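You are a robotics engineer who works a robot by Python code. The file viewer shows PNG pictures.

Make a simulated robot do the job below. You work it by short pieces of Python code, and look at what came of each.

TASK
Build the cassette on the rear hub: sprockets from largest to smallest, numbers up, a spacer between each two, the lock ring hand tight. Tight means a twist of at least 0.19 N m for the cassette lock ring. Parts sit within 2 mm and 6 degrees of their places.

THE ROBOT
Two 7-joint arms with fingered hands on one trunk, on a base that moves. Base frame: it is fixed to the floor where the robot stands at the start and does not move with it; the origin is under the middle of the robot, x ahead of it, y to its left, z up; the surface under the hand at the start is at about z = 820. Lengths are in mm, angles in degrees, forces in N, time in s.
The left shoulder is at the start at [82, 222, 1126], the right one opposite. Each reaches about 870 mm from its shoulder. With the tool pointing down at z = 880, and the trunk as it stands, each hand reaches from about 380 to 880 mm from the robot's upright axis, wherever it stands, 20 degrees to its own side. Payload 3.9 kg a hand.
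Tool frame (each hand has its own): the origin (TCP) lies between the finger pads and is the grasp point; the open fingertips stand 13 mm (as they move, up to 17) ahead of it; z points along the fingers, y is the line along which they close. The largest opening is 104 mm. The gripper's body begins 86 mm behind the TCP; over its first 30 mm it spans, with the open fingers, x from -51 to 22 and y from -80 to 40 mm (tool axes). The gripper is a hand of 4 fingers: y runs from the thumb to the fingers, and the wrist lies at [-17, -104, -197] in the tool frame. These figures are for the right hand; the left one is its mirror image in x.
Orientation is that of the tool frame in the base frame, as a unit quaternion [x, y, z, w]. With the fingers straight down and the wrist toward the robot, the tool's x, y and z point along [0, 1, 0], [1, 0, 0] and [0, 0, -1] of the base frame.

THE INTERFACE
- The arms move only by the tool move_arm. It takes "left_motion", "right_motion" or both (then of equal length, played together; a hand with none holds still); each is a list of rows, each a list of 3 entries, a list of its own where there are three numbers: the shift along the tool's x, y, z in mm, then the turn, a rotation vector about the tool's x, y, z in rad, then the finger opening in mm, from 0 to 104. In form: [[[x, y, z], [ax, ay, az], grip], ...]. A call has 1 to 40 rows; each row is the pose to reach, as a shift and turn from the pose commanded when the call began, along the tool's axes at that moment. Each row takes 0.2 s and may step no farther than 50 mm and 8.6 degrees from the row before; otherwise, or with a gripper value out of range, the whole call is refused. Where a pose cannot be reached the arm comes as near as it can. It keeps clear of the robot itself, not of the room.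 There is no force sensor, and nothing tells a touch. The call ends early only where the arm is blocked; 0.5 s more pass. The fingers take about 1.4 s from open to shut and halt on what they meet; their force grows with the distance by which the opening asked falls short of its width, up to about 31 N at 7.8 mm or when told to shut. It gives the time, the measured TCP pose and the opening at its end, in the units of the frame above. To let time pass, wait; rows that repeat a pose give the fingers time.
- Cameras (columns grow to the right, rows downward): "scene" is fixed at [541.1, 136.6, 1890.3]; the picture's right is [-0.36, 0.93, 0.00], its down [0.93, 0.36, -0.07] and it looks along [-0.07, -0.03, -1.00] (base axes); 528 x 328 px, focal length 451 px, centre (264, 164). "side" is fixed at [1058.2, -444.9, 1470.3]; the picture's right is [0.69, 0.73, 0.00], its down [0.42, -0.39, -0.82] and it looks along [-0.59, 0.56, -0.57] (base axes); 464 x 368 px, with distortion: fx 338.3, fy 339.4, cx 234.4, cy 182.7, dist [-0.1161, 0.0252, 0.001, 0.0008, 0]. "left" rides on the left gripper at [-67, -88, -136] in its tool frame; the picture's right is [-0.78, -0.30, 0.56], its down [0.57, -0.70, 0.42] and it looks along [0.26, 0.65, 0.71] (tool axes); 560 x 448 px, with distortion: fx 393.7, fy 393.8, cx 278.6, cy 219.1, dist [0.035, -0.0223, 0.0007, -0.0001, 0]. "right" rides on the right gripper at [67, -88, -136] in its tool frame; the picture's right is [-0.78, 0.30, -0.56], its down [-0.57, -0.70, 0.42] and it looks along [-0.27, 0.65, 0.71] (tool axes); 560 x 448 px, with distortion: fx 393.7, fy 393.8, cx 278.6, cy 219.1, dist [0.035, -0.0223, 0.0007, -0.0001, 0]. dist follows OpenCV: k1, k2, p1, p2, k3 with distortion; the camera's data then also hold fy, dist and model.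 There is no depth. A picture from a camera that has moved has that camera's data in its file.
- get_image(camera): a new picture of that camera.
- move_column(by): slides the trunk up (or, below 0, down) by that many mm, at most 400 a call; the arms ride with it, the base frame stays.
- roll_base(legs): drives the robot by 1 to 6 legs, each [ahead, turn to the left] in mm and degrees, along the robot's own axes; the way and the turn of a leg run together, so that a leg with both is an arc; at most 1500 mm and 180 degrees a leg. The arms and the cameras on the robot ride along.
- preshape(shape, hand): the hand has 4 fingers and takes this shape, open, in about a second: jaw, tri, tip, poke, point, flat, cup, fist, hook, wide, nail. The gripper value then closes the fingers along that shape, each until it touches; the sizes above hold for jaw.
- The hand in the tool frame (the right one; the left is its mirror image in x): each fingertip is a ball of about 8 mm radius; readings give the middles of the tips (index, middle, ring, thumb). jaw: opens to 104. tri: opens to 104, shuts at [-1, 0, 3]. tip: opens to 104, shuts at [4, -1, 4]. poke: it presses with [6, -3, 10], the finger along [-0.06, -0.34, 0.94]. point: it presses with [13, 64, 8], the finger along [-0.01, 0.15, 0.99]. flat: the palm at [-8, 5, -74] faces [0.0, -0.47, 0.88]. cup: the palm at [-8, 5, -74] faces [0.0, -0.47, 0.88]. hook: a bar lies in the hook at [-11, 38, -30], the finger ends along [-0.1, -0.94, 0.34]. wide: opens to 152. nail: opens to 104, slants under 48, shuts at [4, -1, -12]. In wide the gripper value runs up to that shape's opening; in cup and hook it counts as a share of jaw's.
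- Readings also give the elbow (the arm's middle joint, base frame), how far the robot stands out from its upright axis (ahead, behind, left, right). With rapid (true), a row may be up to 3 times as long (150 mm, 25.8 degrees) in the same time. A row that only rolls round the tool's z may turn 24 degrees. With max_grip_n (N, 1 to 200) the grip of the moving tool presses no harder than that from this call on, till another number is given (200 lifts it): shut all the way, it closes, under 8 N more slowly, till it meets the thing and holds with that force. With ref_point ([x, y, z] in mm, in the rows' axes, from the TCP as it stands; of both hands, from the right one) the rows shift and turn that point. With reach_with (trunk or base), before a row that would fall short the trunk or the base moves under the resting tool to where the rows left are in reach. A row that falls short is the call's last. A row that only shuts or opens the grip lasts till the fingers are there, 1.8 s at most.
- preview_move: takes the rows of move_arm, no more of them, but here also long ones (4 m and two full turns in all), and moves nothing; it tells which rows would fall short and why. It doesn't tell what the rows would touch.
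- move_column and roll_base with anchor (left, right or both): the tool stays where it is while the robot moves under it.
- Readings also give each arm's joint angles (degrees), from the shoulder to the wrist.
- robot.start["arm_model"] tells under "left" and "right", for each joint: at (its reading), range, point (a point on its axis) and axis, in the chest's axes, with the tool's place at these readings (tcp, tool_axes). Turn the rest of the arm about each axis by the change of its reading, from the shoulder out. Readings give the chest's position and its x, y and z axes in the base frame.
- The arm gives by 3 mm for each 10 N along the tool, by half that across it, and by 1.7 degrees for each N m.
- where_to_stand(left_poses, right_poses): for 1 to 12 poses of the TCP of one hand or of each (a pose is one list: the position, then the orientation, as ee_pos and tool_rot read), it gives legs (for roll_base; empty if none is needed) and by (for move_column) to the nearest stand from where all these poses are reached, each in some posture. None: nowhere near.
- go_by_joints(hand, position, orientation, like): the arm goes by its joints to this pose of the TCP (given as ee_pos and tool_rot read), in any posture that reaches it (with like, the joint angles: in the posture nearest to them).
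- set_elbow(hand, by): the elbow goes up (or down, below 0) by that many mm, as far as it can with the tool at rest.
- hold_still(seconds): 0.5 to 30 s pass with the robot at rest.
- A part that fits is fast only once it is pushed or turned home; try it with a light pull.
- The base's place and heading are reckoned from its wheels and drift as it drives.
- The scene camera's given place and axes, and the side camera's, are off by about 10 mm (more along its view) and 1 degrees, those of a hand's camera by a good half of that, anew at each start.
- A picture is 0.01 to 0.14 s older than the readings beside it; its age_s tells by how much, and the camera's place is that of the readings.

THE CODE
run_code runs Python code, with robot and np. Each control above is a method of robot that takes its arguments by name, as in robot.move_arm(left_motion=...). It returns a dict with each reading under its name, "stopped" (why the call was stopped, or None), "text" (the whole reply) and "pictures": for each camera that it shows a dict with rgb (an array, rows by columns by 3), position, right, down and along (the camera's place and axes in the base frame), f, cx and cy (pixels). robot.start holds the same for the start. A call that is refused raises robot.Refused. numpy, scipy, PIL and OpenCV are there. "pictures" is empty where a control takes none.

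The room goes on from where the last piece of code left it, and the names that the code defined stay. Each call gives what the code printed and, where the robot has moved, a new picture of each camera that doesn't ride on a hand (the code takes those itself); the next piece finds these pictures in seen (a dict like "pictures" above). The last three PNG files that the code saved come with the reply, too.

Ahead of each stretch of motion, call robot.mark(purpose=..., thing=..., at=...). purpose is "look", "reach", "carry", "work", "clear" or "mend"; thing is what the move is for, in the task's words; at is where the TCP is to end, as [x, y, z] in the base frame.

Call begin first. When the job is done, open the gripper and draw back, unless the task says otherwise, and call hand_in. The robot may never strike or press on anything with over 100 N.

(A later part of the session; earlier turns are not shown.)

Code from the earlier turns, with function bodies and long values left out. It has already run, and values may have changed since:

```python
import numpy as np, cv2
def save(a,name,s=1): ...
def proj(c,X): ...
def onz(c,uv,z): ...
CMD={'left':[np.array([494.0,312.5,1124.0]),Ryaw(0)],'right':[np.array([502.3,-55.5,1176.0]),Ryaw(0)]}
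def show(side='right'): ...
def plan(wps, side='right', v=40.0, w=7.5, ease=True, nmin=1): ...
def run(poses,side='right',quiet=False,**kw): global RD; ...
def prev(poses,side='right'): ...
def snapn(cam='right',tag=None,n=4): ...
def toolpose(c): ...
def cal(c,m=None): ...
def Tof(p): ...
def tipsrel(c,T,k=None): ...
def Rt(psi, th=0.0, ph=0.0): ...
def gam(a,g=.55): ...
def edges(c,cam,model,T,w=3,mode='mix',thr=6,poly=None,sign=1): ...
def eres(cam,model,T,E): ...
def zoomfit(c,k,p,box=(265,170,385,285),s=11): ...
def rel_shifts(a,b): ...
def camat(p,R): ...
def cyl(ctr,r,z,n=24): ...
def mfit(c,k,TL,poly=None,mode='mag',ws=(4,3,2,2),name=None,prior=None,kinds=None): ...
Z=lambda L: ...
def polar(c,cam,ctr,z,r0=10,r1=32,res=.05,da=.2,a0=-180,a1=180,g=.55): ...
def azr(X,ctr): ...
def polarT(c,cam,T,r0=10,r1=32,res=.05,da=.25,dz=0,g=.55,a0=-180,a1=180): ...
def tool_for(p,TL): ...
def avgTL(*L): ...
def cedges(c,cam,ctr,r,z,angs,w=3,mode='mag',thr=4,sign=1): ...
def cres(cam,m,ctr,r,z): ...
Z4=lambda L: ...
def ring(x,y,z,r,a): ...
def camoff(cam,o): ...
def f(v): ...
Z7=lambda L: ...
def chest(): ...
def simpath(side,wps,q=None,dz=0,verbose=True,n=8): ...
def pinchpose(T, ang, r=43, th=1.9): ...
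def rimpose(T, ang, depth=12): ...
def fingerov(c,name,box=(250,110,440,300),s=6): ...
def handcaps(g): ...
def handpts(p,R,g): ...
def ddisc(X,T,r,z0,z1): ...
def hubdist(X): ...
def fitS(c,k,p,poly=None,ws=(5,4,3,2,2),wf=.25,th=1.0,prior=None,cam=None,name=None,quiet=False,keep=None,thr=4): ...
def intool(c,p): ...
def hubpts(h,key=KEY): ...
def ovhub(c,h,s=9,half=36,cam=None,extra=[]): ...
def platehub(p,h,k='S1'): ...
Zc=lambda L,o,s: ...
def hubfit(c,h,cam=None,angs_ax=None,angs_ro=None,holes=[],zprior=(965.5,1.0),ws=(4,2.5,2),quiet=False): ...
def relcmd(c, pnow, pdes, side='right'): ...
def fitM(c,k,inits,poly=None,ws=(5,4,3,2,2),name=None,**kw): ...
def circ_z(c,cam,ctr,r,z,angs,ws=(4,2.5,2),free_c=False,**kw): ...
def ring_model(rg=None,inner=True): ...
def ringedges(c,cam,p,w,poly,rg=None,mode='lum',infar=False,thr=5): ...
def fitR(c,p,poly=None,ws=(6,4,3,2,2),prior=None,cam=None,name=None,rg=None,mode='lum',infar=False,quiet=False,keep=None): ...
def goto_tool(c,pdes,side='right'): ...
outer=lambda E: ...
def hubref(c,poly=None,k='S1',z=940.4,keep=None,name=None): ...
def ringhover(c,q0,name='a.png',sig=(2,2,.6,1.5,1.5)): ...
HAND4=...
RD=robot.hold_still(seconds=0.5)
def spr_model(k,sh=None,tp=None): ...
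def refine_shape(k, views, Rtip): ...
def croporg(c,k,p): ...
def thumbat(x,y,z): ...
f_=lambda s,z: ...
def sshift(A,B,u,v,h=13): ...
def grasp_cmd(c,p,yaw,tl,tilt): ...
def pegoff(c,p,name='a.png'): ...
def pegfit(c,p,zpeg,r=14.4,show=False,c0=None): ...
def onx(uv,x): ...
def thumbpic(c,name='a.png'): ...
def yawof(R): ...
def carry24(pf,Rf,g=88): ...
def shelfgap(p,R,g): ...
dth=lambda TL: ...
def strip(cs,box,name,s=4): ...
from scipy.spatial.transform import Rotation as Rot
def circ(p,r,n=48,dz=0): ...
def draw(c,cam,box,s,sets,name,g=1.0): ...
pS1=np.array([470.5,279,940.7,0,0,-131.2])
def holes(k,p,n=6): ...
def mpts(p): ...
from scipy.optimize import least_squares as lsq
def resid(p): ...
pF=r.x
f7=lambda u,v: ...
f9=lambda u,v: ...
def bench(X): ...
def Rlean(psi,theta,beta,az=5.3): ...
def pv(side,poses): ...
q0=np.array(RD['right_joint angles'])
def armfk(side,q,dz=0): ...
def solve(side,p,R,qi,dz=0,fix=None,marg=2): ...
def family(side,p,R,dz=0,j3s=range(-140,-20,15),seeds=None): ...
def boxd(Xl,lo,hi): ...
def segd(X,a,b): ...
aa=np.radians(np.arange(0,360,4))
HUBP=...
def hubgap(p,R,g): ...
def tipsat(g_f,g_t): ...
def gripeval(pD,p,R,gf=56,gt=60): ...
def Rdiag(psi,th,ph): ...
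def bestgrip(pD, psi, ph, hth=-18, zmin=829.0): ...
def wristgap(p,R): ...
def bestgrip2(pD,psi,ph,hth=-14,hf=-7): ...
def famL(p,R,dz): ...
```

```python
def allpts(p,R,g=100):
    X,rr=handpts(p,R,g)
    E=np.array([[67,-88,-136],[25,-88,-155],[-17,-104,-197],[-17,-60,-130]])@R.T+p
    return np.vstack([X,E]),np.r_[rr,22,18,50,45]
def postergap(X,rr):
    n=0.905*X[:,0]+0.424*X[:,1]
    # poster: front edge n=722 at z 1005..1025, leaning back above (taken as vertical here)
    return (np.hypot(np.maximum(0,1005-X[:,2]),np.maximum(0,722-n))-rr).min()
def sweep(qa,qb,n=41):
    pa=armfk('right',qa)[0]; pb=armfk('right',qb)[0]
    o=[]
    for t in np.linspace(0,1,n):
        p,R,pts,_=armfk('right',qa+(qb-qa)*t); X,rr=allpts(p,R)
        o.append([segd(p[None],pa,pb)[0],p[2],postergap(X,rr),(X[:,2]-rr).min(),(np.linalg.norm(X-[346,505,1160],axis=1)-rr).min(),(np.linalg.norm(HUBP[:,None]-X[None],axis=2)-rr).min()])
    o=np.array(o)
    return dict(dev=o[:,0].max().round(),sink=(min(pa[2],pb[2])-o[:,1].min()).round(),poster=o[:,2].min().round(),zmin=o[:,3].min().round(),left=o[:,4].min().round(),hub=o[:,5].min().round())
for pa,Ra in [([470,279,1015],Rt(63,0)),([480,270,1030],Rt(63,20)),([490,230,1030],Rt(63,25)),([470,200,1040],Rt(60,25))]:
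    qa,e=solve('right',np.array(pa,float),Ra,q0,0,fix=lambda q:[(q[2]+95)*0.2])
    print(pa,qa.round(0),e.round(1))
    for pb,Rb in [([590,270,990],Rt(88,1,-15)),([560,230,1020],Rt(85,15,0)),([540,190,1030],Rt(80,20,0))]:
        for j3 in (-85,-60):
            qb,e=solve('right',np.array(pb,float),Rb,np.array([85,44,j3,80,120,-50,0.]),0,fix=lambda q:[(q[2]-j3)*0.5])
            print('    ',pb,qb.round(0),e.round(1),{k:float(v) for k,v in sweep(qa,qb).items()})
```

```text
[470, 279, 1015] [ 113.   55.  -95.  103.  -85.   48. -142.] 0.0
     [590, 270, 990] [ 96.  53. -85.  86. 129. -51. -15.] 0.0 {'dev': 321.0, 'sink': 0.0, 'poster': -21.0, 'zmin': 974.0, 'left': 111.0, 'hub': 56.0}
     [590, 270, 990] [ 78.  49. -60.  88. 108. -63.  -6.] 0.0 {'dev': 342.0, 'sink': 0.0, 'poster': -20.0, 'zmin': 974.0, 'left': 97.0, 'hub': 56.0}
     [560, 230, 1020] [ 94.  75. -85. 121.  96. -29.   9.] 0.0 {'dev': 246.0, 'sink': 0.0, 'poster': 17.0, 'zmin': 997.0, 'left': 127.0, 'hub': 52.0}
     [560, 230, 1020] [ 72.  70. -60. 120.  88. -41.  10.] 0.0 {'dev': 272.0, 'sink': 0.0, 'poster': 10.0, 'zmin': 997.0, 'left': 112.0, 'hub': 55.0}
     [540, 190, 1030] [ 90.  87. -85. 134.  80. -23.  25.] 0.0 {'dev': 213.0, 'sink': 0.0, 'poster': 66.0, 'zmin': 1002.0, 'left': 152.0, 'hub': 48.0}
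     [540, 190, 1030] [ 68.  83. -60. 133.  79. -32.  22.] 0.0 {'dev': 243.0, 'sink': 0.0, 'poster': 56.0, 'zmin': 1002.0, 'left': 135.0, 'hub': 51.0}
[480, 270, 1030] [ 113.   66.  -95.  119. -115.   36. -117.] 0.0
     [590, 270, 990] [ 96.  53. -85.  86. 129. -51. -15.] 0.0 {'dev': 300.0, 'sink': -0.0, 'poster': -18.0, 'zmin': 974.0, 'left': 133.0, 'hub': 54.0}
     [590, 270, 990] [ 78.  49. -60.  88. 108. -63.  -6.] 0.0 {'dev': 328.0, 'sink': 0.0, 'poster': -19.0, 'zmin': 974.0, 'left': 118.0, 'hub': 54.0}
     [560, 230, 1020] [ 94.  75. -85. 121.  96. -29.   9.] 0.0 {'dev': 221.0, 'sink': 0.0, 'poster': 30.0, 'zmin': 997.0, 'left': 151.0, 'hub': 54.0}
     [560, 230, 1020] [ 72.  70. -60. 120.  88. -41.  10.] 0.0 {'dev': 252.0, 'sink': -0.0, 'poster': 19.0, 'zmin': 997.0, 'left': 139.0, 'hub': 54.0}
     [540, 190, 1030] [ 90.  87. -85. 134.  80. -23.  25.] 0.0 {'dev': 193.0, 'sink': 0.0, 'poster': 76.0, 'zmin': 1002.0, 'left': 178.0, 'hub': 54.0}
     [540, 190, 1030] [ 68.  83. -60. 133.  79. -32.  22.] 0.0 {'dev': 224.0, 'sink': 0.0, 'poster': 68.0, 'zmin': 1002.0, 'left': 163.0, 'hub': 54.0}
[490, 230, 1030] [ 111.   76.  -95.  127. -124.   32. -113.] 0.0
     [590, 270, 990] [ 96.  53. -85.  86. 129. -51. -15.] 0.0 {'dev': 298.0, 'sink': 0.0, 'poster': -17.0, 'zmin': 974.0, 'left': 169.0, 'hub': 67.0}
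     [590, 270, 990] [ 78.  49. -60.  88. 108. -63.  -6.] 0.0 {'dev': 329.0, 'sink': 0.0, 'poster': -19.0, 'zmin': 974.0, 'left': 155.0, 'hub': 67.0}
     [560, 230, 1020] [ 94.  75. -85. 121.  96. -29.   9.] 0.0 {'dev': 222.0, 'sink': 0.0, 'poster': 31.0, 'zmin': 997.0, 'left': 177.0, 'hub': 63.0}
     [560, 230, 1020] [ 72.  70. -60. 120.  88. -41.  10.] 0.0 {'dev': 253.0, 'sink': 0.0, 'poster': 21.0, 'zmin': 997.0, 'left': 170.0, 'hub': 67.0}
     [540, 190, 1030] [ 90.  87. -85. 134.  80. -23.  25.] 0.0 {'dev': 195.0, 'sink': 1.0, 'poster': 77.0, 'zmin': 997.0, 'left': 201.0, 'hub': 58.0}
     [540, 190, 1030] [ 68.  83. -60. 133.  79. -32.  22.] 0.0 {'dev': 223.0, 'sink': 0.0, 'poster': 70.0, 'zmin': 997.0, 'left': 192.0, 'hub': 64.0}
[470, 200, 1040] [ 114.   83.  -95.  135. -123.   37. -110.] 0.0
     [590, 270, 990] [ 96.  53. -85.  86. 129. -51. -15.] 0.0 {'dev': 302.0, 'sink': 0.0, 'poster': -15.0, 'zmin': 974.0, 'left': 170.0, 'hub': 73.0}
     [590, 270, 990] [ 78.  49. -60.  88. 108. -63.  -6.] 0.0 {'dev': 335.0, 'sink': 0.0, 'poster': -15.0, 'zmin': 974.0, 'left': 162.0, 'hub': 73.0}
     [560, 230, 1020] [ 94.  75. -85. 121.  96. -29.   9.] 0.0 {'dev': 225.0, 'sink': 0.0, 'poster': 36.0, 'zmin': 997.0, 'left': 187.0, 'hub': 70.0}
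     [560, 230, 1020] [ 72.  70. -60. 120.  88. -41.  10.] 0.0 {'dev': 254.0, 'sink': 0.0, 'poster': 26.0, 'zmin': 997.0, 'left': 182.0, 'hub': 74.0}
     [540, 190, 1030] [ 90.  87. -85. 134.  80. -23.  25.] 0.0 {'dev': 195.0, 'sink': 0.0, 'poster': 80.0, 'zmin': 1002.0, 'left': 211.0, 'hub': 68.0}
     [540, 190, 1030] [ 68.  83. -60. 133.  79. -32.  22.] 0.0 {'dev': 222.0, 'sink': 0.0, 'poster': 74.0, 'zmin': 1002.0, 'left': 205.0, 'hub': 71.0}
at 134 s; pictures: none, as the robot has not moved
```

```python
pa,Ra=np.array([472,215,1040.]),Rt(62,24)
qa,e=solve('right',pa,Ra,q0,0,fix=lambda q:[(q[2]+95)*0.2]); print(qa.round(0))
for pb,Rb in [([505,160,1045],Rt(72,24)),([520,170,1045],Rt(78,24)),([530,170,1045],Rt(85,24,-5)),([530,170,1045],Rt(78,30,-10))]:
    for j3 in (-95,-80):
        qb,e=solve('right',np.array(pb,float),Rb,np.array([85,74,j3,120,80,-30,20.]),0,fix=lambda q:[(q[2]-j3)*0.5])
        print('    ',pb,qb.round(0),e.round(1),{k:float(v) for k,v in sweep(qa,qb).items()})
pb,Rb=np.array([520,170,1045.]),Rt(78,24)
qb,e=solve('right',pb,Rb,np.array([85,74,-85,120,80,-30,20.]),0,fix=lambda q:[(q[2]+85)*0.5])
x,Rg=bestgrip2(pF,86,-21,-16,-7); pg=x[:3]; print(x, gripeval(pF,pg,Rg,58,58))
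o=simpath('right',[(np.array([575,235,985.]),Rt(84,10,-12)),(pg-Rg[:,2]*55+[15,0,0],Rg),(pg,Rg),(pg+[25,0,35],Rg),(np.array([585,265,960.]),Rt(100,4,0)),(np.array([470.5,279,975.]),Rt(151,4,9)),(np.array([470.5,279,955.]),Rt(151,4,9)),(np.array([480,200,1000.]),Rt(90)),(np.array([491,80,850.]),Rt(15))],q=qb)
```

```text
[ 114.   79.  -95.  131. -120.   35. -113.]
     [505, 160, 1045] [ 113.   95. -119.  142.   31.  -13.   72.] 12.8 {'dev': 122.0, 'sink': 5.0, 'poster': 117.0, 'zmin': 1007.0, 'left': 242.0, 'hub': 56.0}
     [505, 160, 1045] [ 82.  94. -78. 142.  62. -24.  44.] 21.1 {'dev': 186.0, 'sink': 2.0, 'poster': 107.0, 'zmin': 1008.0, 'left': 219.0, 'hub': 67.0}
     [520, 170, 1045] [ 97.  95. -95. 141.  66. -17.  38.] 0.0 {'dev': 171.0, 'sink': 2.0, 'poster': 111.0, 'zmin': 1008.0, 'left': 225.0, 'hub': 64.0}
     [520, 170, 1045] [ 84.  94. -80. 141.  69. -20.  34.] 0.0 {'dev': 185.0, 'sink': 2.0, 'poster': 109.0, 'zmin': 1008.0, 'left': 221.0, 'hub': 67.0}
     [530, 170, 1045] [105.  91. -95. 131. 127. -20. -16.] 0.0 {'dev': 223.0, 'sink': 1.0, 'poster': 66.0, 'zmin': 1008.0, 'left': 211.0, 'hub': 71.0}
     [530, 170, 1045] [ 90.  92. -80. 132. 120. -23. -11.] 0.0 {'dev': 228.0, 'sink': 1.0, 'poster': 69.0, 'zmin': 1008.0, 'left': 210.0, 'hub': 73.0}
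     [530, 170, 1045] [101.  94. -95. 134. 127. -11. -14.] 0.0 {'dev': 207.0, 'sink': 2.0, 'poster': 81.0, 'zmin': 1008.0, 'left': 219.0, 'hub': 68.0}
     [530, 170, 1045] [ 86.  94. -80. 135. 117. -13.  -5.] 0.0 {'dev': 207.0, 'sink': 2.0, 'poster': 88.0, 'zmin': 1008.0, 'left': 219.0, 'hub': 68.0}
[543.22679603 272.49885845 839.7887169    0.58656892] (array([[534.93758954, 331.20398867, 841.65803291],
       [556.25647143, 329.80068872, 833.13594256],
       [579.2235063 , 325.2394445 , 828.04473834],
       [538.52546058, 214.70662922, 837.47958471]]), array([56.48327756, 56.89351366, 62.84956303, 60.18839561]), array([ -8.72873287,  -5.27126713,   1.8246493 , -16.        ]))
  q [ 89.  67. -81. 106. 118. -38.  -8.] err 0.0 elbow [ 488. -229. 1202.] wrist [ 618.   94. 1153.] n 599
  q [ 83.  48. -81.  85. 124. -48. -15.] err 0.0 elbow [ 506. -149. 1150.] wrist [ 656.  159. 1067.] n 661
  q [ 80.  48. -86.  91. 119. -39. -12.] err 0.0 elbow [ 506. -150. 1135.] wrist [ 622.  160. 1016.] n 631
  q [ 82.  48. -82.  86. 123. -45. -14.] err 0.0 elbow [ 506. -149. 1144.] wrist [ 647.  160. 1051.] n 653
  q [ 90.  56. -81.  97. 114. -45. -22.] err 0.0 elbow [ 500. -176. 1193.] wrist [ 622.  152. 1149.] n 627
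  q [ 86.  47. -68.  97. 127. -67. -66.] err 0.0 elbow [ 505. -137. 1168.] wrist [ 567.  209. 1164.] n 602
  q [ 84.  46. -69.  97. 126. -65. -67.] err 0.0 elbow [ 505. -137. 1159.] wrist [ 567.  209. 1144.] n 602
  q [100.  74. -86. 130.  98. -43.  14.] err 0.0 elbow [ 466. -253. 1245.] wrist [ 497.   95. 1196.] n 490
  q [ 122.   57. -145.  142.   34.  -55.  138.] err 21.0 elbow [ 459. -177. 1301.] wrist [ 410.   51. 1039.] n 393
at 134 s; pictures: none, as the robot has not moved
```

```python
robot.mark(purpose="mend",thing="24T sprocket",at=[526,175,1045])
pos0,R0=CMD['right']
P=plan([(pos0+[0,-3,22],Rt(63,5),100),(pa,Ra,112)],v=45,w=8)
print(len(P)); run(P,max_grip_n=30)
pb,Rb=np.array([526,175,1045.]),Rt(78,24)
qa=np.array(RD['right_joint angles'])
qb,e=solve('right',pb,Rb,np.array([90,90,-88,135,70,-20,30.]),0,fix=lambda q:[(q[2]+88)*0.5])
sw=sweep(qa,qb); print(qb.round(0),e,sw)
```

```text
4
t 135.1 stop None pos [470.7, 216.0, 1038.5] d [-1.3  1.  -1.5] yaw 62.1 drot [0.04 0.01 0.08] grip 121.3
   tips [[11.8, 58.9, 2.9], [-11.5, 62.7, 2.3], [-35.4, 62.6, -1.6], [0.1, -65.7, -1.5]] q [106.4, 79.9, -87.9, 131.2, -120.1, 37.4, -115.9] elbow [445.7, -278.8, 1263.7] chest [38.1, 9.6, 1123.0]
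[ 91.  93. -88. 140.  69. -18.  35.] 1.8947175288993063e-13 {'dev': np.float64(181.0), 'sink': np.float64(2.0), 'poster': np.float64(103.0), 'zmin': np.float64(1007.0), 'left': np.float64(222.0), 'hub': np.float64(65.0)}
at 135 s; pictures: scene, side
```

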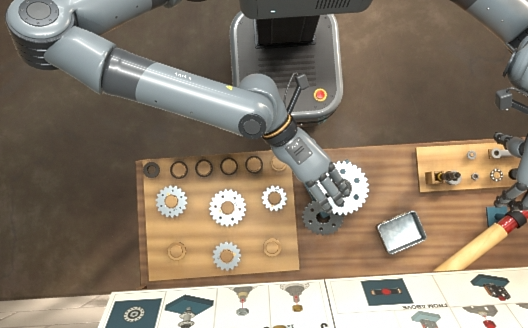

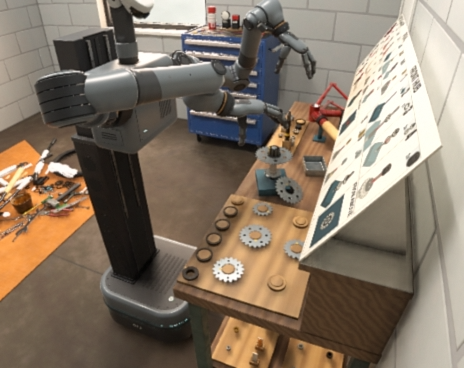

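```python
c84=snapn('right','c84',2)
save(c84['rgb'],'a.png',2)
try:
    r=robot.go_by_joints(hand='right',position=[float(v) for v in pb],orientation=[float(v) for v in Rot.from_matrix(Rb).as_quat()],like=[float(v) for v in qb])
    RD=r; CMD['right']=[pb.copy(),Rb.copy()]; print(r['stopped']); show()
except robot.Refused as e: print('refused',e)
```

```text
None
t 142.3 stop None pos [525.3, 174.0, 1045.6] d [-0.7 -1.   0.6] yaw 77.7 drot [ 0.18  0.22 -0.16] grip 110.7
   tips [[11.8, 58.9, 2.9], [-11.5, 62.7, 2.3], [-35.4, 62.6, -1.6], [0.1, -64.1, -1.2]] q [91.0, 93.1, -87.4, 139.5, 69.9, -18.5, 34.9] elbow [414.3, -336.4, 1224.2] chest [37.0, 8.4, 1120.2]
at 142 s; pictures: scene, side, a.png
```

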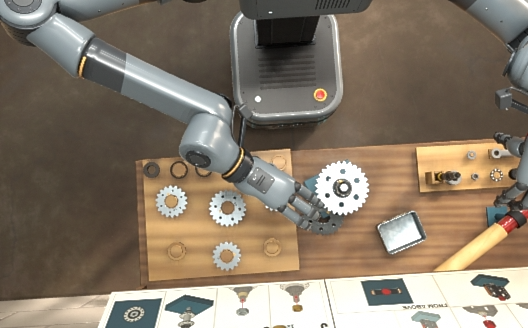

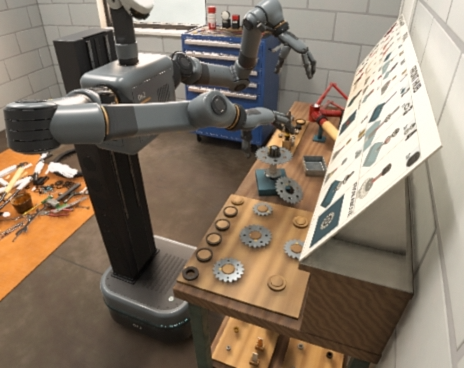

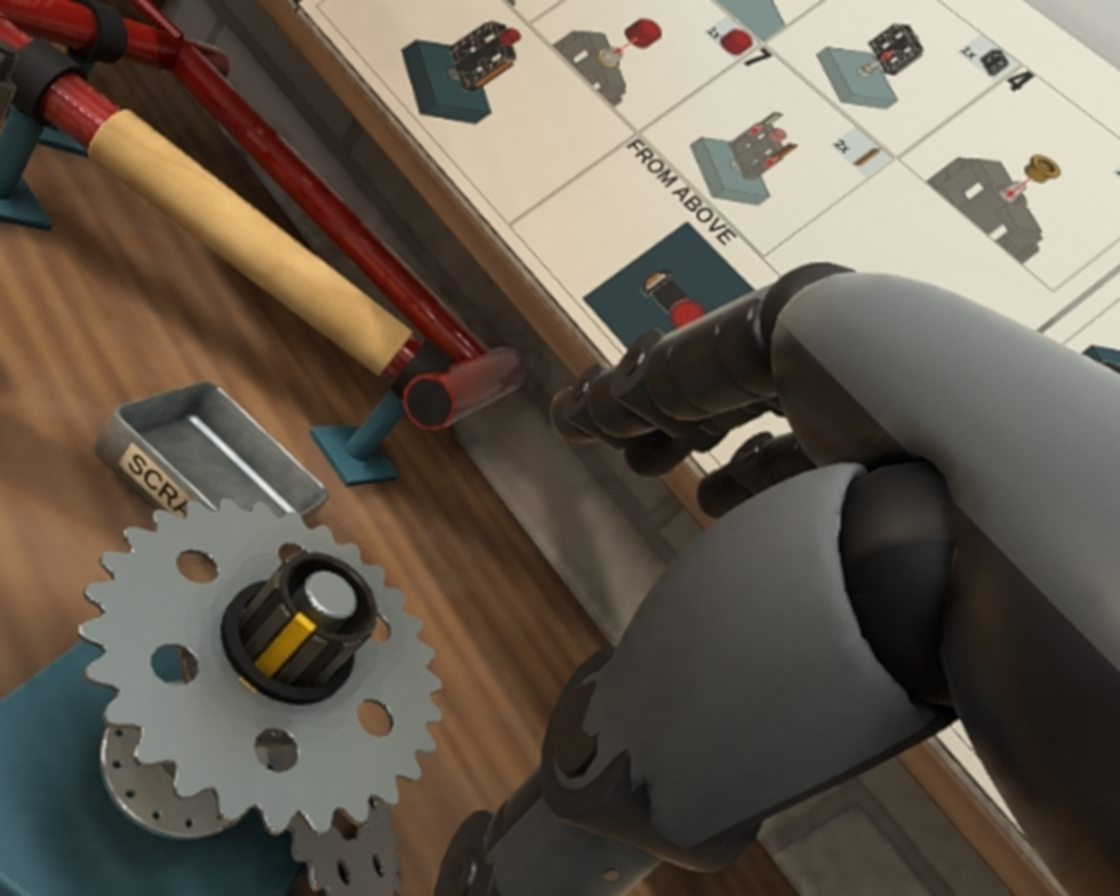

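```python
x,Rg=bestgrip2(pF,87,-20,-15,-6.5); pg=x[:3]; print(x, gripeval(pF,pg,Rg,58,58))
pre=pg-Rg[:,2]*36
W=[(np.array([572,238,985.]),Rt(84,10,-12),114),(pg-Rg[:,2]*75+[6,-3,0],Rg,114),(pre,Rg,114)]
P=plan(W,v=40,w=7)
for p,R,g in P+[(pg-Rg[:,2]*18,Rg,114),(pg,Rg,114)]:
    X,rr=allpts(p,R,g); print(p.round(0),hubgap(p,R,g),round(postergap(X,rr)))
print(prev(P+[(pg,Rg,114)]))
cm=camat(pre,Rg); print(proj(cm,circ(pF,50,12)).round(0).tolist())
```

```text
[543.67534258 272.57640978 840.38812552   0.88991731] (array([[534.34211633, 331.12165382, 842.34845437],
       [555.82958481, 330.12227229, 834.20106613],
       [578.95847735, 325.97877489, 829.50045354],
       [540.01402606, 214.72255526, 837.76082957]]), array([56.49396212, 56.91878514, 62.80755155, 60.20637363]), array([ -8.44220791,  -4.55779209,   2.97596134, -15.        ]))
[ 536.  186. 1039.] [105. 187. 193. 230.] 86
[ 550.  201. 1029.] [ 98. 176. 182. 220.] 68
[ 564.  219. 1010.] [ 86. 160. 166. 203.] 46
[572. 239. 983.] [ 63. 139. 144. 181.] 26
[574. 257. 946.] [ 42. 108. 115. 152.] 11
[575. 267. 912.] [ 47.  81.  93. 123.] 15
[567. 270. 890.] [ 47.  59.  74. 101.] 21
[556. 271. 874.] [38. 41. 58. 84.] 31
[550. 272. 857.] [32. 28. 47. 68.] 36
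[544. 273. 840.] [30. 23. 38. 53.] 41
every row is in reach
right fingertips at the last pose, as now bent (base frame): [[534.0, 332.0, 843.0], [557.0, 335.0, 836.0], [580.0, 334.0, 831.0], [541.0, 209.0, 840.0]]
[[182.0, 242.0], [157.0, 287.0], [158.0, 353.0], [189.0, 413.0], [236.0, 441.0], [279.0, 431.0], [305.0, 395.0], [313.0, 349.0], [305.0, 302.0], [285.0, 263.0], [255.0, 236.0], [219.0, 226.0]]
at 142 s; pictures: scene, side
```

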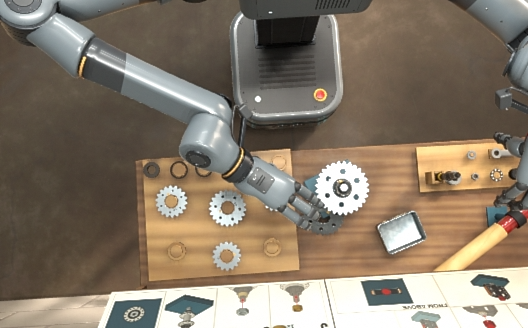

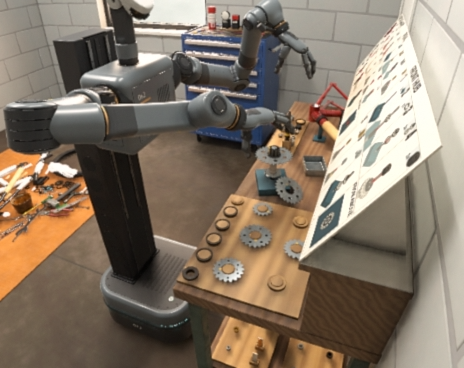

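```python
W=[(np.array([556,222,985.]),Rt(84,11,-8),114),(np.array([561,256,920.]),Rt(86,4,-14),114),(pre,Rg,114)]
P=plan(W,v=40,w=7)
gaps=[]
for p,R,g in P:
    X,rr=allpts(p,R,g); gaps.append([hubgap(p,R,g).min(),postergap(X,rr)]); 
gaps=np.array(gaps); print(gaps.round().T)
tx=prev(P); print(tx[:60])
if gaps.min()>22 and tx.startswith('every'):
    robot.mark(purpose="mend",thing="24T sprocket",at=[float(v) for v in pg.round(1)])
    run(P)
    c85=snapn('right','c85',3); save(c85['rgb'],'b.png',2)
    draw(c85,cal(c85),(120,190,360,448),4,[(holes('S2',pF),'red'),(circ(pF,50.4),'red')],'a.png',0.7)
```

```text
[[101.  86.  64.  31.  28.  36.  38.]
 [ 89.  74.  56.  39.  29.  40.  31.]]
every row is in reach
right fingertips at the last pose, as 
t 144.3 stop None pos [555.0, 269.8, 874.4] d [-0.9 -1.6  0.2] yaw 87.4 drot [ 0.04 -0.17  0.39] grip 110.7
   tips [[12.6, 61.5, 2.4], [-11.2, 65.6, 1.9], [-34.7, 64.4, -2.6], [0.1, -64.1, -1.2]] q [81.8, 49.5, -82.3, 90.0, 120.3, -44.0, -12.7] elbow [503.6, -158.6, 1146.1] chest [37.5, 8.3, 1121.1]
at 144 s; pictures: scene, side, b.png, a.png
```

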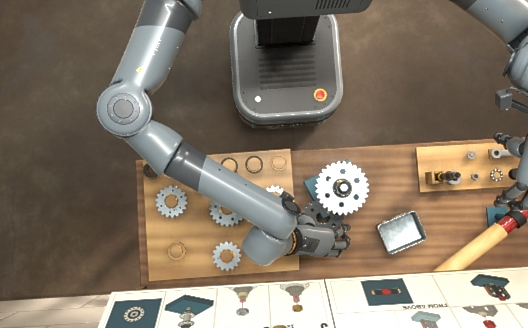

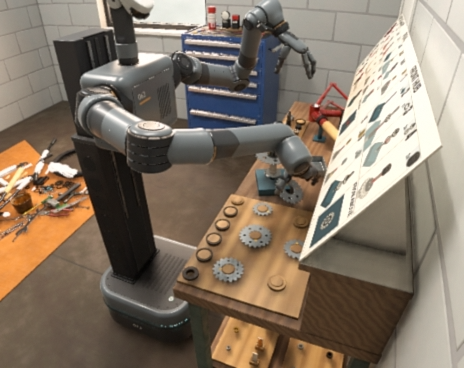

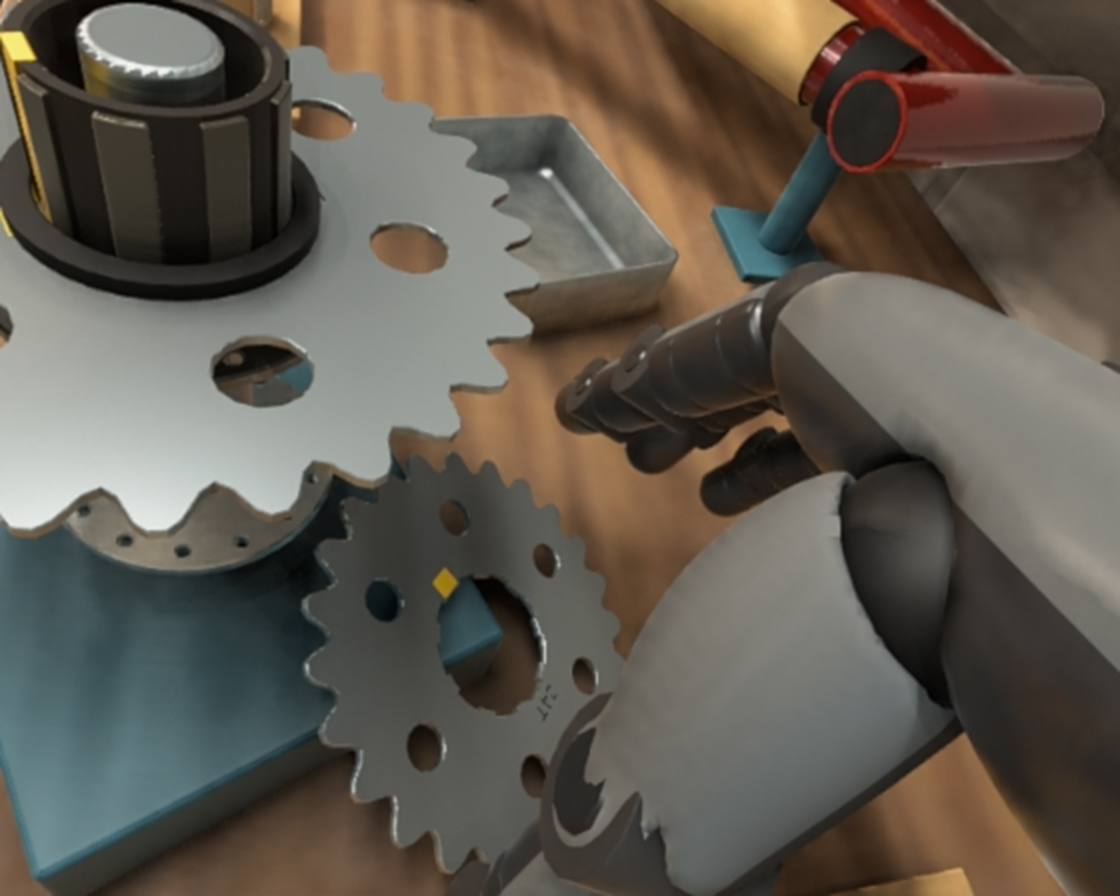

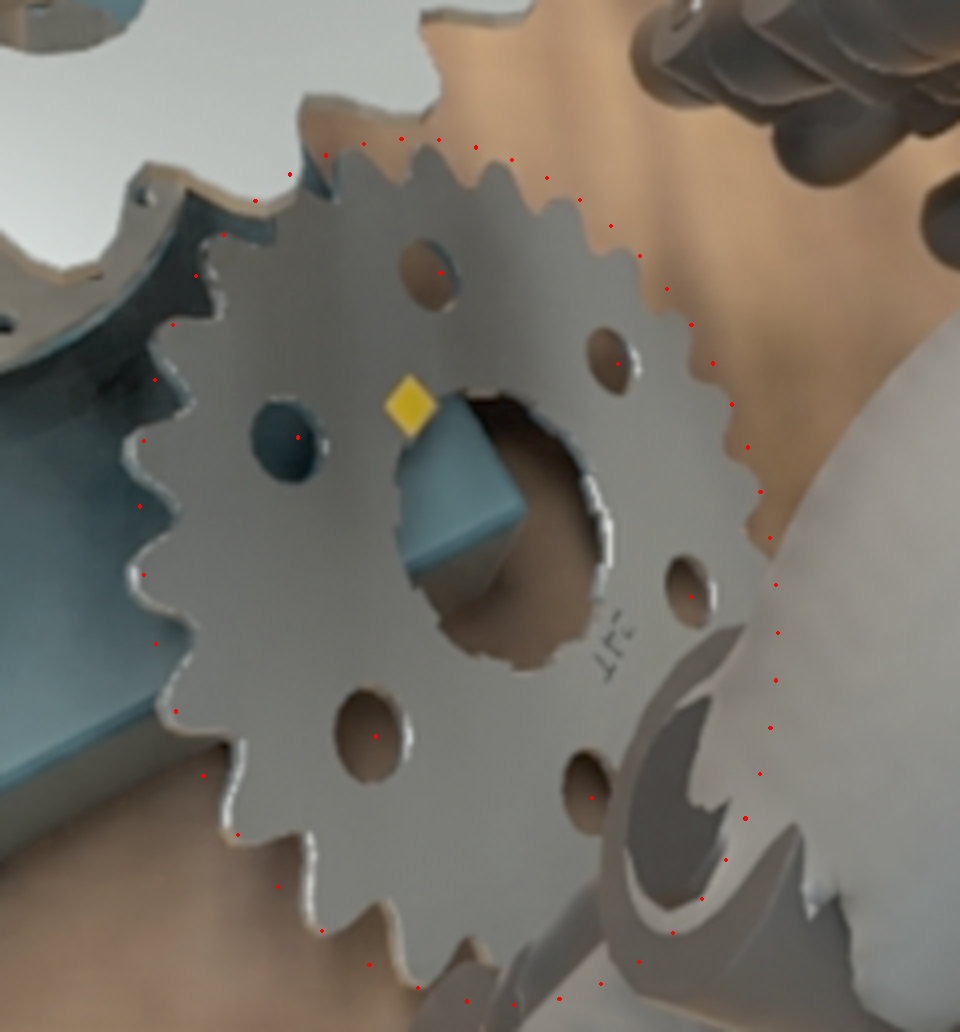

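```python
print(HAND4)
q=pF.copy(); q[0]-=1.2
p85=fitS(c85,'S2',q,poly=HAND4,ws=(7,5,3,2,2),name='a.png')
T=Tof(p85); nz=T[1][:,2]; print('tilt',np.degrees(np.arccos(nz[2])),'az',np.degrees(np.arctan2(nz[1],nz[0])),'low',circ(p85,48.6,360,-1.85)[:,2].min())
s85=fitS(c85,'S1',pS1,poly=HAND4,ws=(9,6,4,3,2),name='b.png')
print(toolpose(c85)[0],CMD['right'][0])
```

```text
[[560. 180.]
 [430. 120.]
 [350. 130.]
 [290. 165.]
 [268. 200.]
 [268. 225.]
 [300. 245.]
 [335. 265.]
 [335. 285.]
 [300. 335.]
 [268. 350.]
 [258. 385.]
 [215. 395.]
 [200. 448.]
 [560. 448.]]
S2 [545.69 276.08 847.08  -3.29  28.83 164.92] 80 med 0.09 [0.02 0.09 0.16 0.09 0.08 0.04]
tilt 29.015953851734526 az 6.507190110121829 low 821.8877835947012
S1 [ 470.45  278.35  940.28    0.44   -0.   -131.31] 58 med 0.12 [0.04 0.08 0.07 0.05 0.06 0.03]
[555.75751647 270.54216103 874.02798695] [555.94369577 271.40732215 874.21297946]
at 144 s; pictures: a.png, b.png
```

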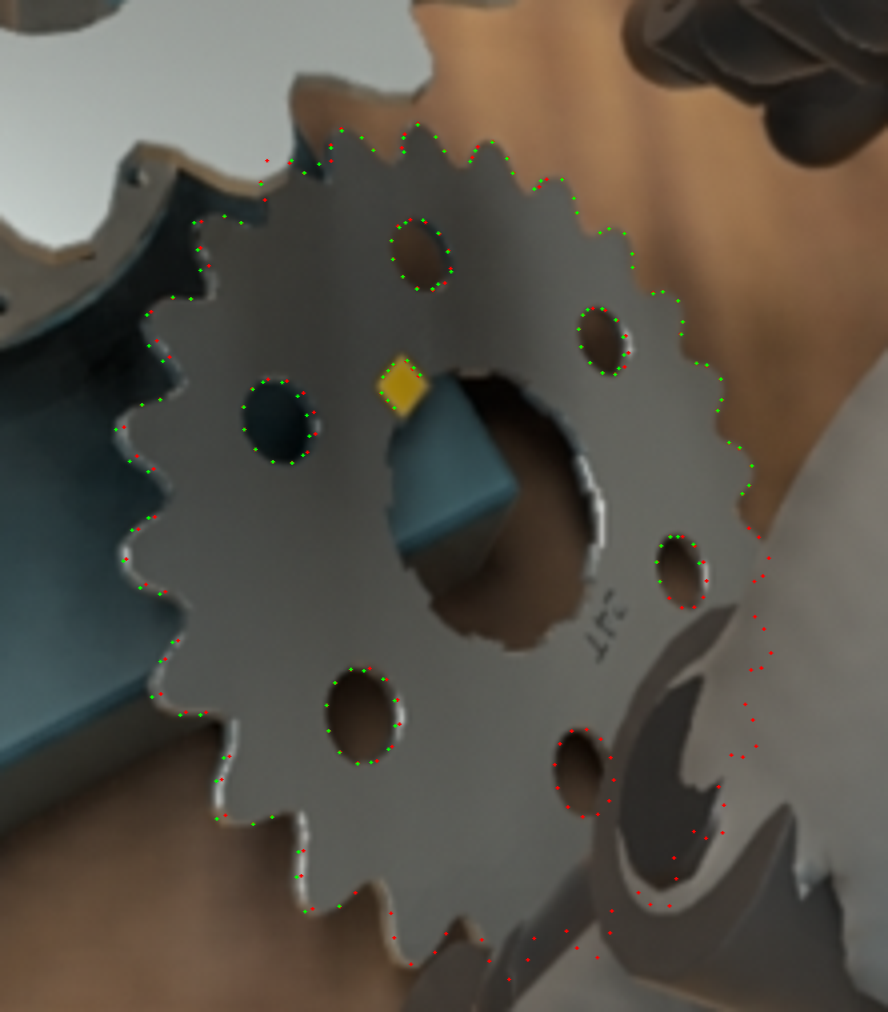

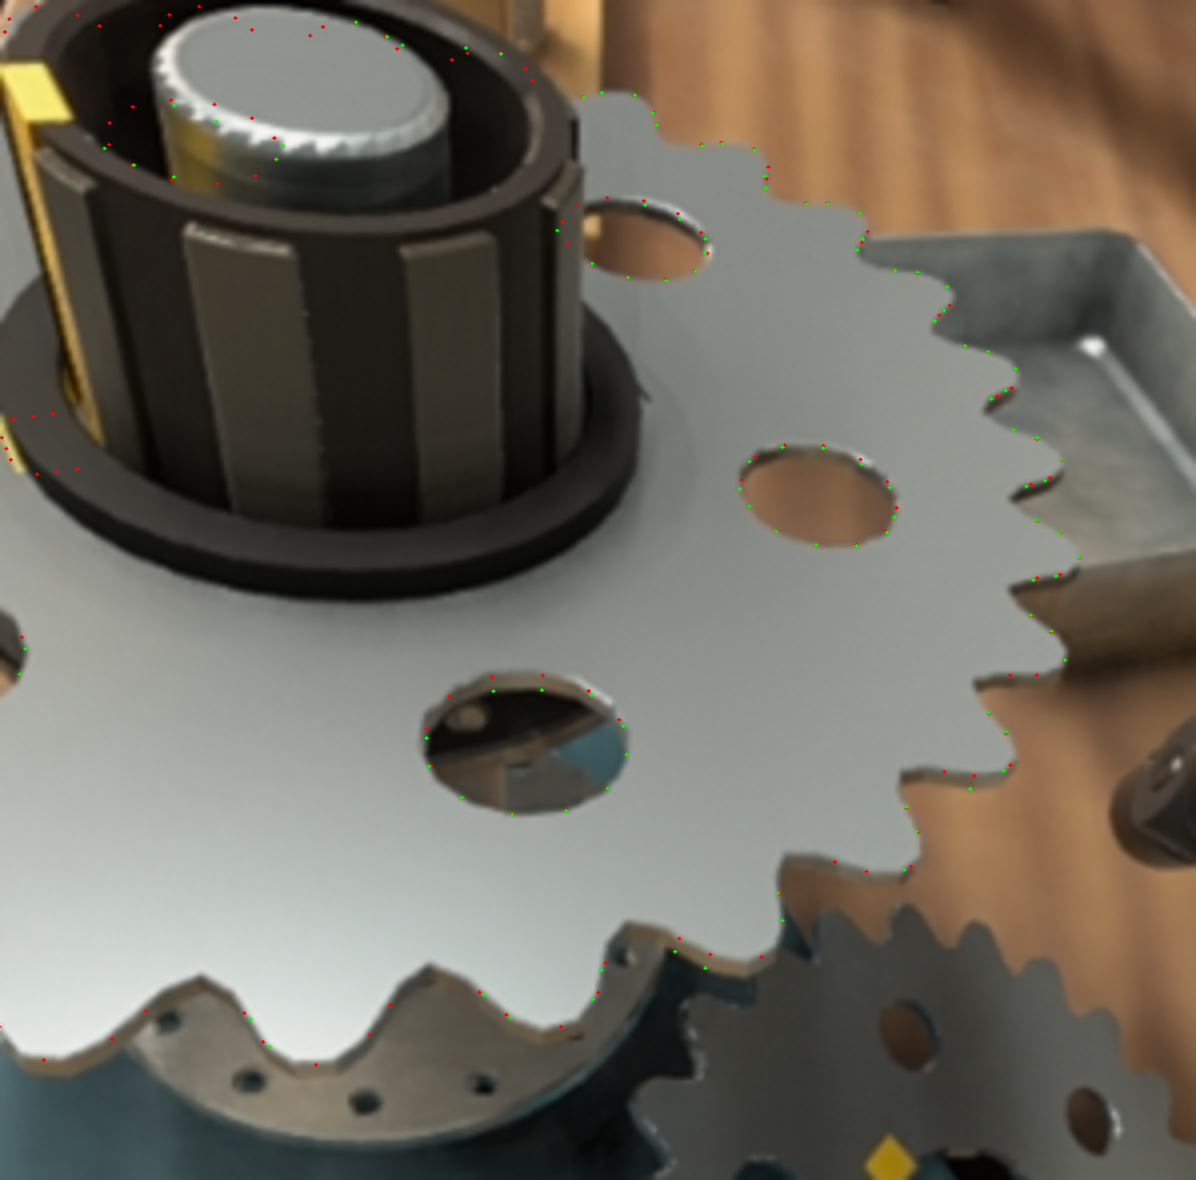

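```python
for psi,ph,ht,hf in [(88,18,-16,-6.5),(90,18,-16,-7),(91,20,-15.5,-7),(90,16,-16,-7.5)]:
    x,R=bestgrip2(p85,psi,-ph,ht,hf); W,r,h=gripeval(p85,x[:3],R,58,58); W2=gripeval(p85,x[:3],R,64,64.5)[0]; W3=gripeval(p85,x[:3],R,54,60)[0]
    T=Tof(p85)
    print(psi,ph,x.round(1),'h',h.round(1),'z',W[:,2].round(1),'thumb t,z',bench(W[3])[0,1:],bench(W2[3])[0,1:],'in tool',((T[0]-x[:3])@R).round(1),np.degrees((T[1][:,2]@R)[:2]).round(1),'hub',hubgap(x[:3],R,110))
cm=cal(c85); print(bench(onz(cm,np.array([962/2-.5,870/2-.5]),829.6)),bench(onz(cm,np.array([790/2-.5,886/2-.5]),829.6)))
print('corner',onz(cm,np.array([524/4+120-.5,508/4+190-.5]),850),onz(cm,np.array([524/4+120-.5,508/4+190-.5]),851.6))
```

```text
88 18 [543.2 273.  838.7   1.6] h [ -8.5  -4.5   3.1 -16. ] z [841.  833.6 829.7 835.4] thumb t,z [-34.5 835.4] [-40.7 837.7] in tool [ 0.3  3.4 -8.6] [-10.7   5.5] hub [27. 20. 35. 50.]
90 18 [543.2 273.1 838.4   2.4] h [ -9.   -5.    2.7 -16. ] z [841.5 834.1 830.1 834.3] thumb t,z [-35.3 834.3] [-41.7 836.5] in tool [ 0.3  3.4 -8.8] [-10.8   5.2] hub [25. 20. 37. 52.]
91 20 [543.1 273.1 838.8   2.7] h [ -8.6  -5.4   1.6 -15.5] z [842.6 834.4 829.6 834.4] thumb t,z [-35.6 834.4] [-42.  836.6] in tool [ 0.3  3.3 -8.5] [-8.9  5. ] hub [27. 23. 40. 56.]
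90 16 [543.4 273.1 838.    2.1] h [ -9.9  -5.1   3.4 -16. ] z [840.4 833.7 830.6 834.1] thumb t,z [-35.5 834.1] [-41.7 836.4] in tool [ 0.3  3.3 -9.2] [-12.8   5. ] hub [23. 17. 33. 49.]
[[733.5 -43.8 829.6]] [[681.6 -40.7 829.6]]
corner [[546.74950418 277.17202019 850.        ]] [[546.6240581  276.34083918 851.6       ]]
at 144 s; pictures: none, as the robot has not moved
```

```python
x,Rg=bestgrip2(p85,88,-18,-16,-6.5); pg=x[:3]+[0,0,0.4]
off=toolpose(c85)[0]-CMD['right'][0]
pgc=pg-off
robot.mark(purpose="mend",thing="24T sprocket",at=[float(v) for v in pgc.round(1)])
P=plan([(pgc-Rg[:,2]*16,Rg,117),(pgc,Rg,117)],v=14,w=5)
print(len(P)); run(P)
c86=snapn('right','c86',2)
p86=fitS(c86,'S2',p85,poly=HAND4,ws=(6,4,3,2,2),name='a.png'); tipsrel(c86,Tof(p86),'S2')
save(c86['rgb'],'b.png',2)
```

```text
3
t 145.3 stop None pos [544.0, 272.4, 839.5] d [ 0.6 -1.5  0.2] yaw 88.1 drot [-0.01  0.1   0.13] grip 112.9
   tips [[12.7, 62.3, 1.3], [-11.1, 67.7, -0.5], [-35.5, 67.4, -3.5], [0.3, -66.3, -2.1]] q [80.9, 48.4, -85.9, 91.9, 117.6, -38.4, -12.7] elbow [503.5, -152.9, 1135.6] chest [37.5, 9.4, 1119.3]
S2 [545.28 276.22 846.2   -3.49  28.99 164.85] 48 med 0.17 [0.04 0.11 0.17 0.1  0.12 0.06]
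   tip r 61.4 ang -65.7 h -4.8 frac 0.12
   tip r 66.7 ang -86.3 h 2.0 frac 0.75
   tip r 74.0 ang -104.5 h 9.4 frac 0.53
   tip r 68.0 ang 106.7 h -11.9 frac 0.61
   in tool [ 1.07  2.5  -7.46] axis [-10.7   5.7] tool [543.9  273.98 838.71]
at 145 s; pictures: scene, side, a.png, b.png
```

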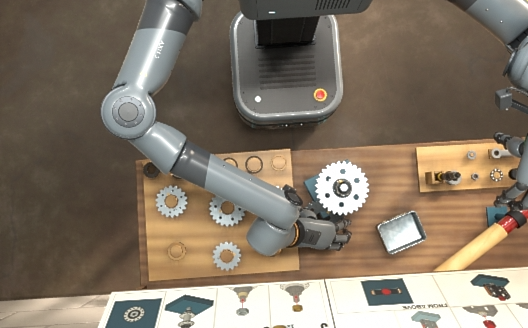

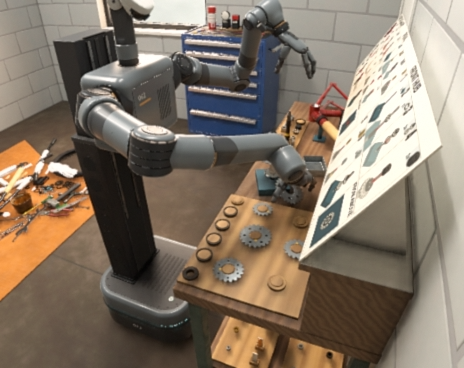

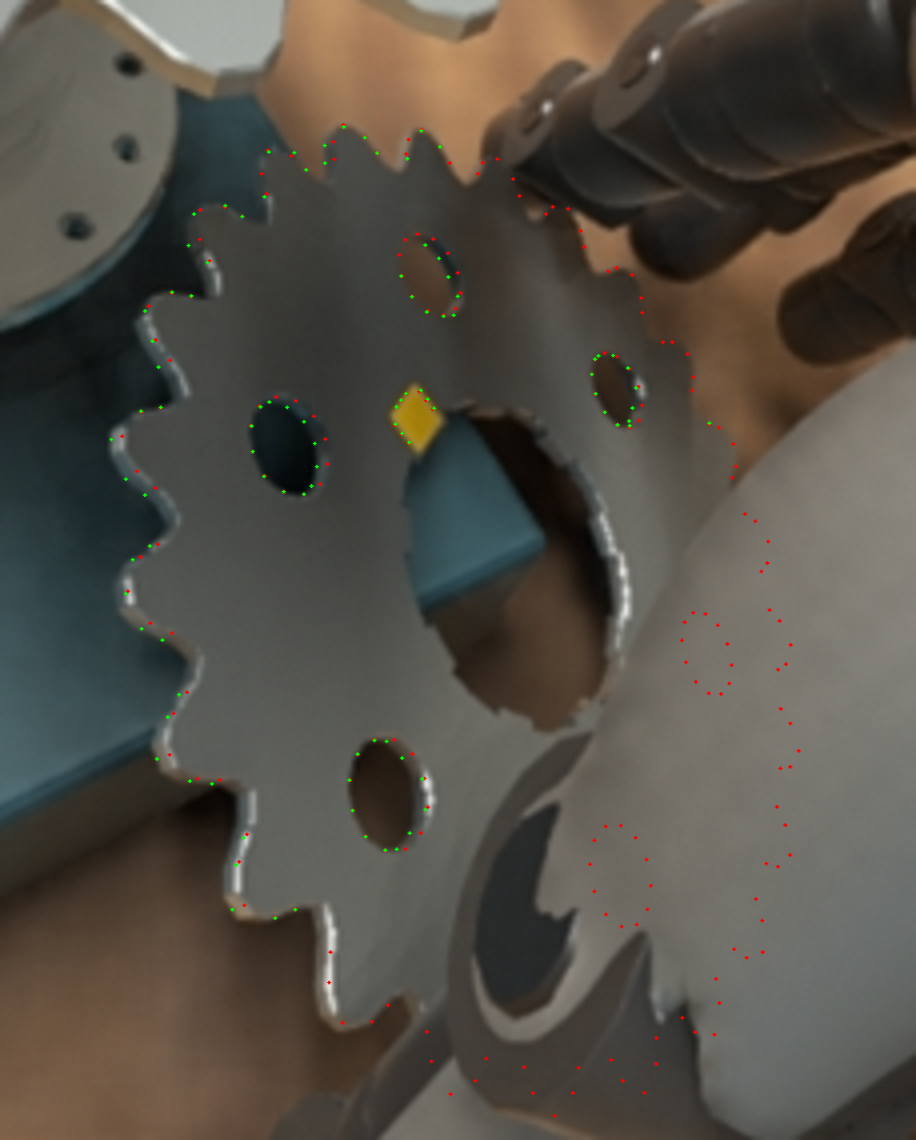

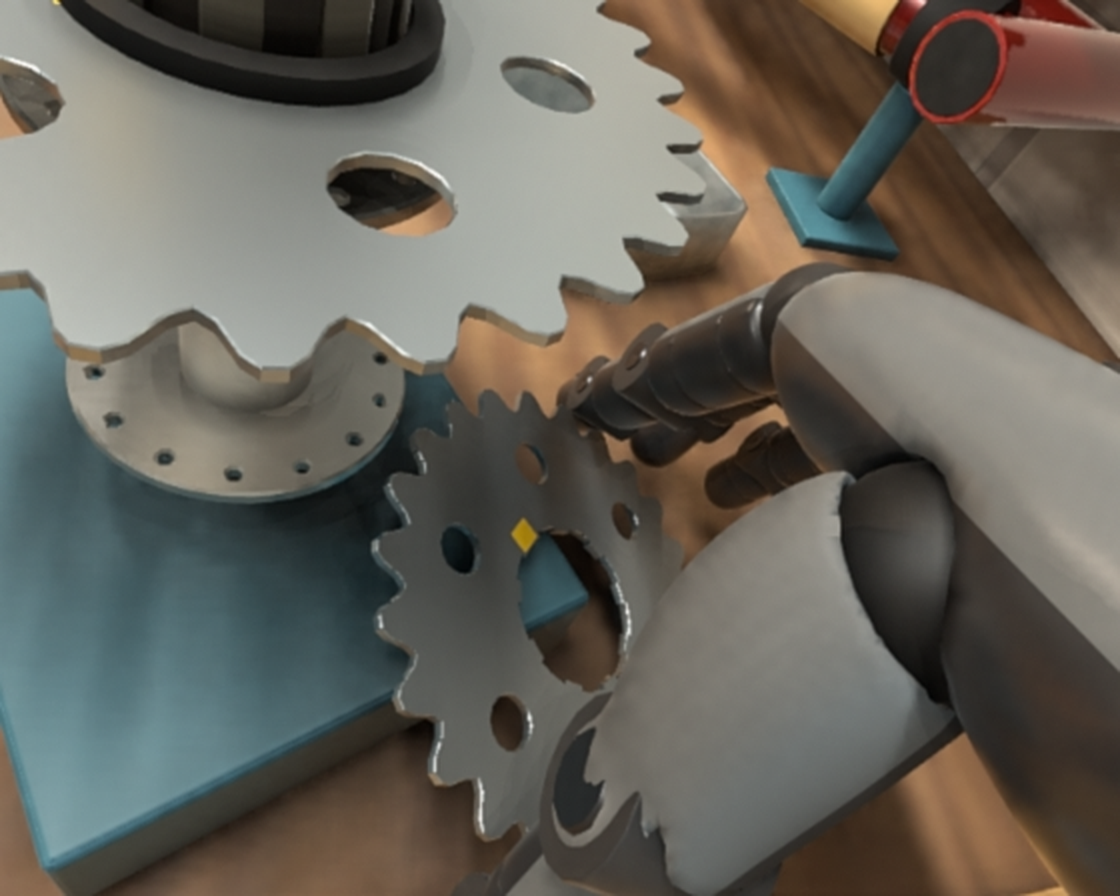

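```python
pos0,R0=CMD['right']
p1=pos0+R0@[0.6,-0.4,0.7]
run([(p1,R0,106),(p1,R0,96),(p1,R0,88),(p1,R0,88),(p1,R0,88)],max_grip_n=7)
c87=snapn('right','c87',2)
p87=fitS(c87,'S2',p86,poly=HAND4,ws=(6,4,3,2,2),name='a.png'); tipsrel(c87,Tof(p87),'S2')
save(c87['rgb'],'b.png',2)
```

```text
t 147.0 stop None pos [543.1, 274.0, 840.0] d [0.5 0.5 1.2] yaw 88.0 drot [ 0.08  0.1  -0.  ] grip 91.3
   tips [[12.5, 55.0, 2.4], [-11.0, 55.2, 3.1], [-34.0, 47.9, -0.2], [-1.6, -56.8, 2.1]] q [81.0, 48.3, -85.9, 91.8, 117.6, -38.4, -12.7] elbow [503.8, -154.3, 1134.0] chest [37.4, 9.3, 1119.3]
S2 [546.1  276.06 847.82  -1.57  28.78 165.2 ] 43 med 0.10 [0.03 0.12 0.18 0.11 0.12 0.06]
   tip r 55.7 ang -63.5 h -8.5 frac 0.27
   tip r 55.6 ang -87.6 h -4.9 frac 0.66
   tip r 57.4 ang -111.4 h 2.1 frac 0.07
   tip r 57.3 ang 106.3 h -13.2 frac 0.59
   in tool [-1.3   1.25 -7.42] axis [-10.48   3.92] tool [542.51 275.13 841.15]
at 147 s; pictures: scene, side, a.png, b.png
```

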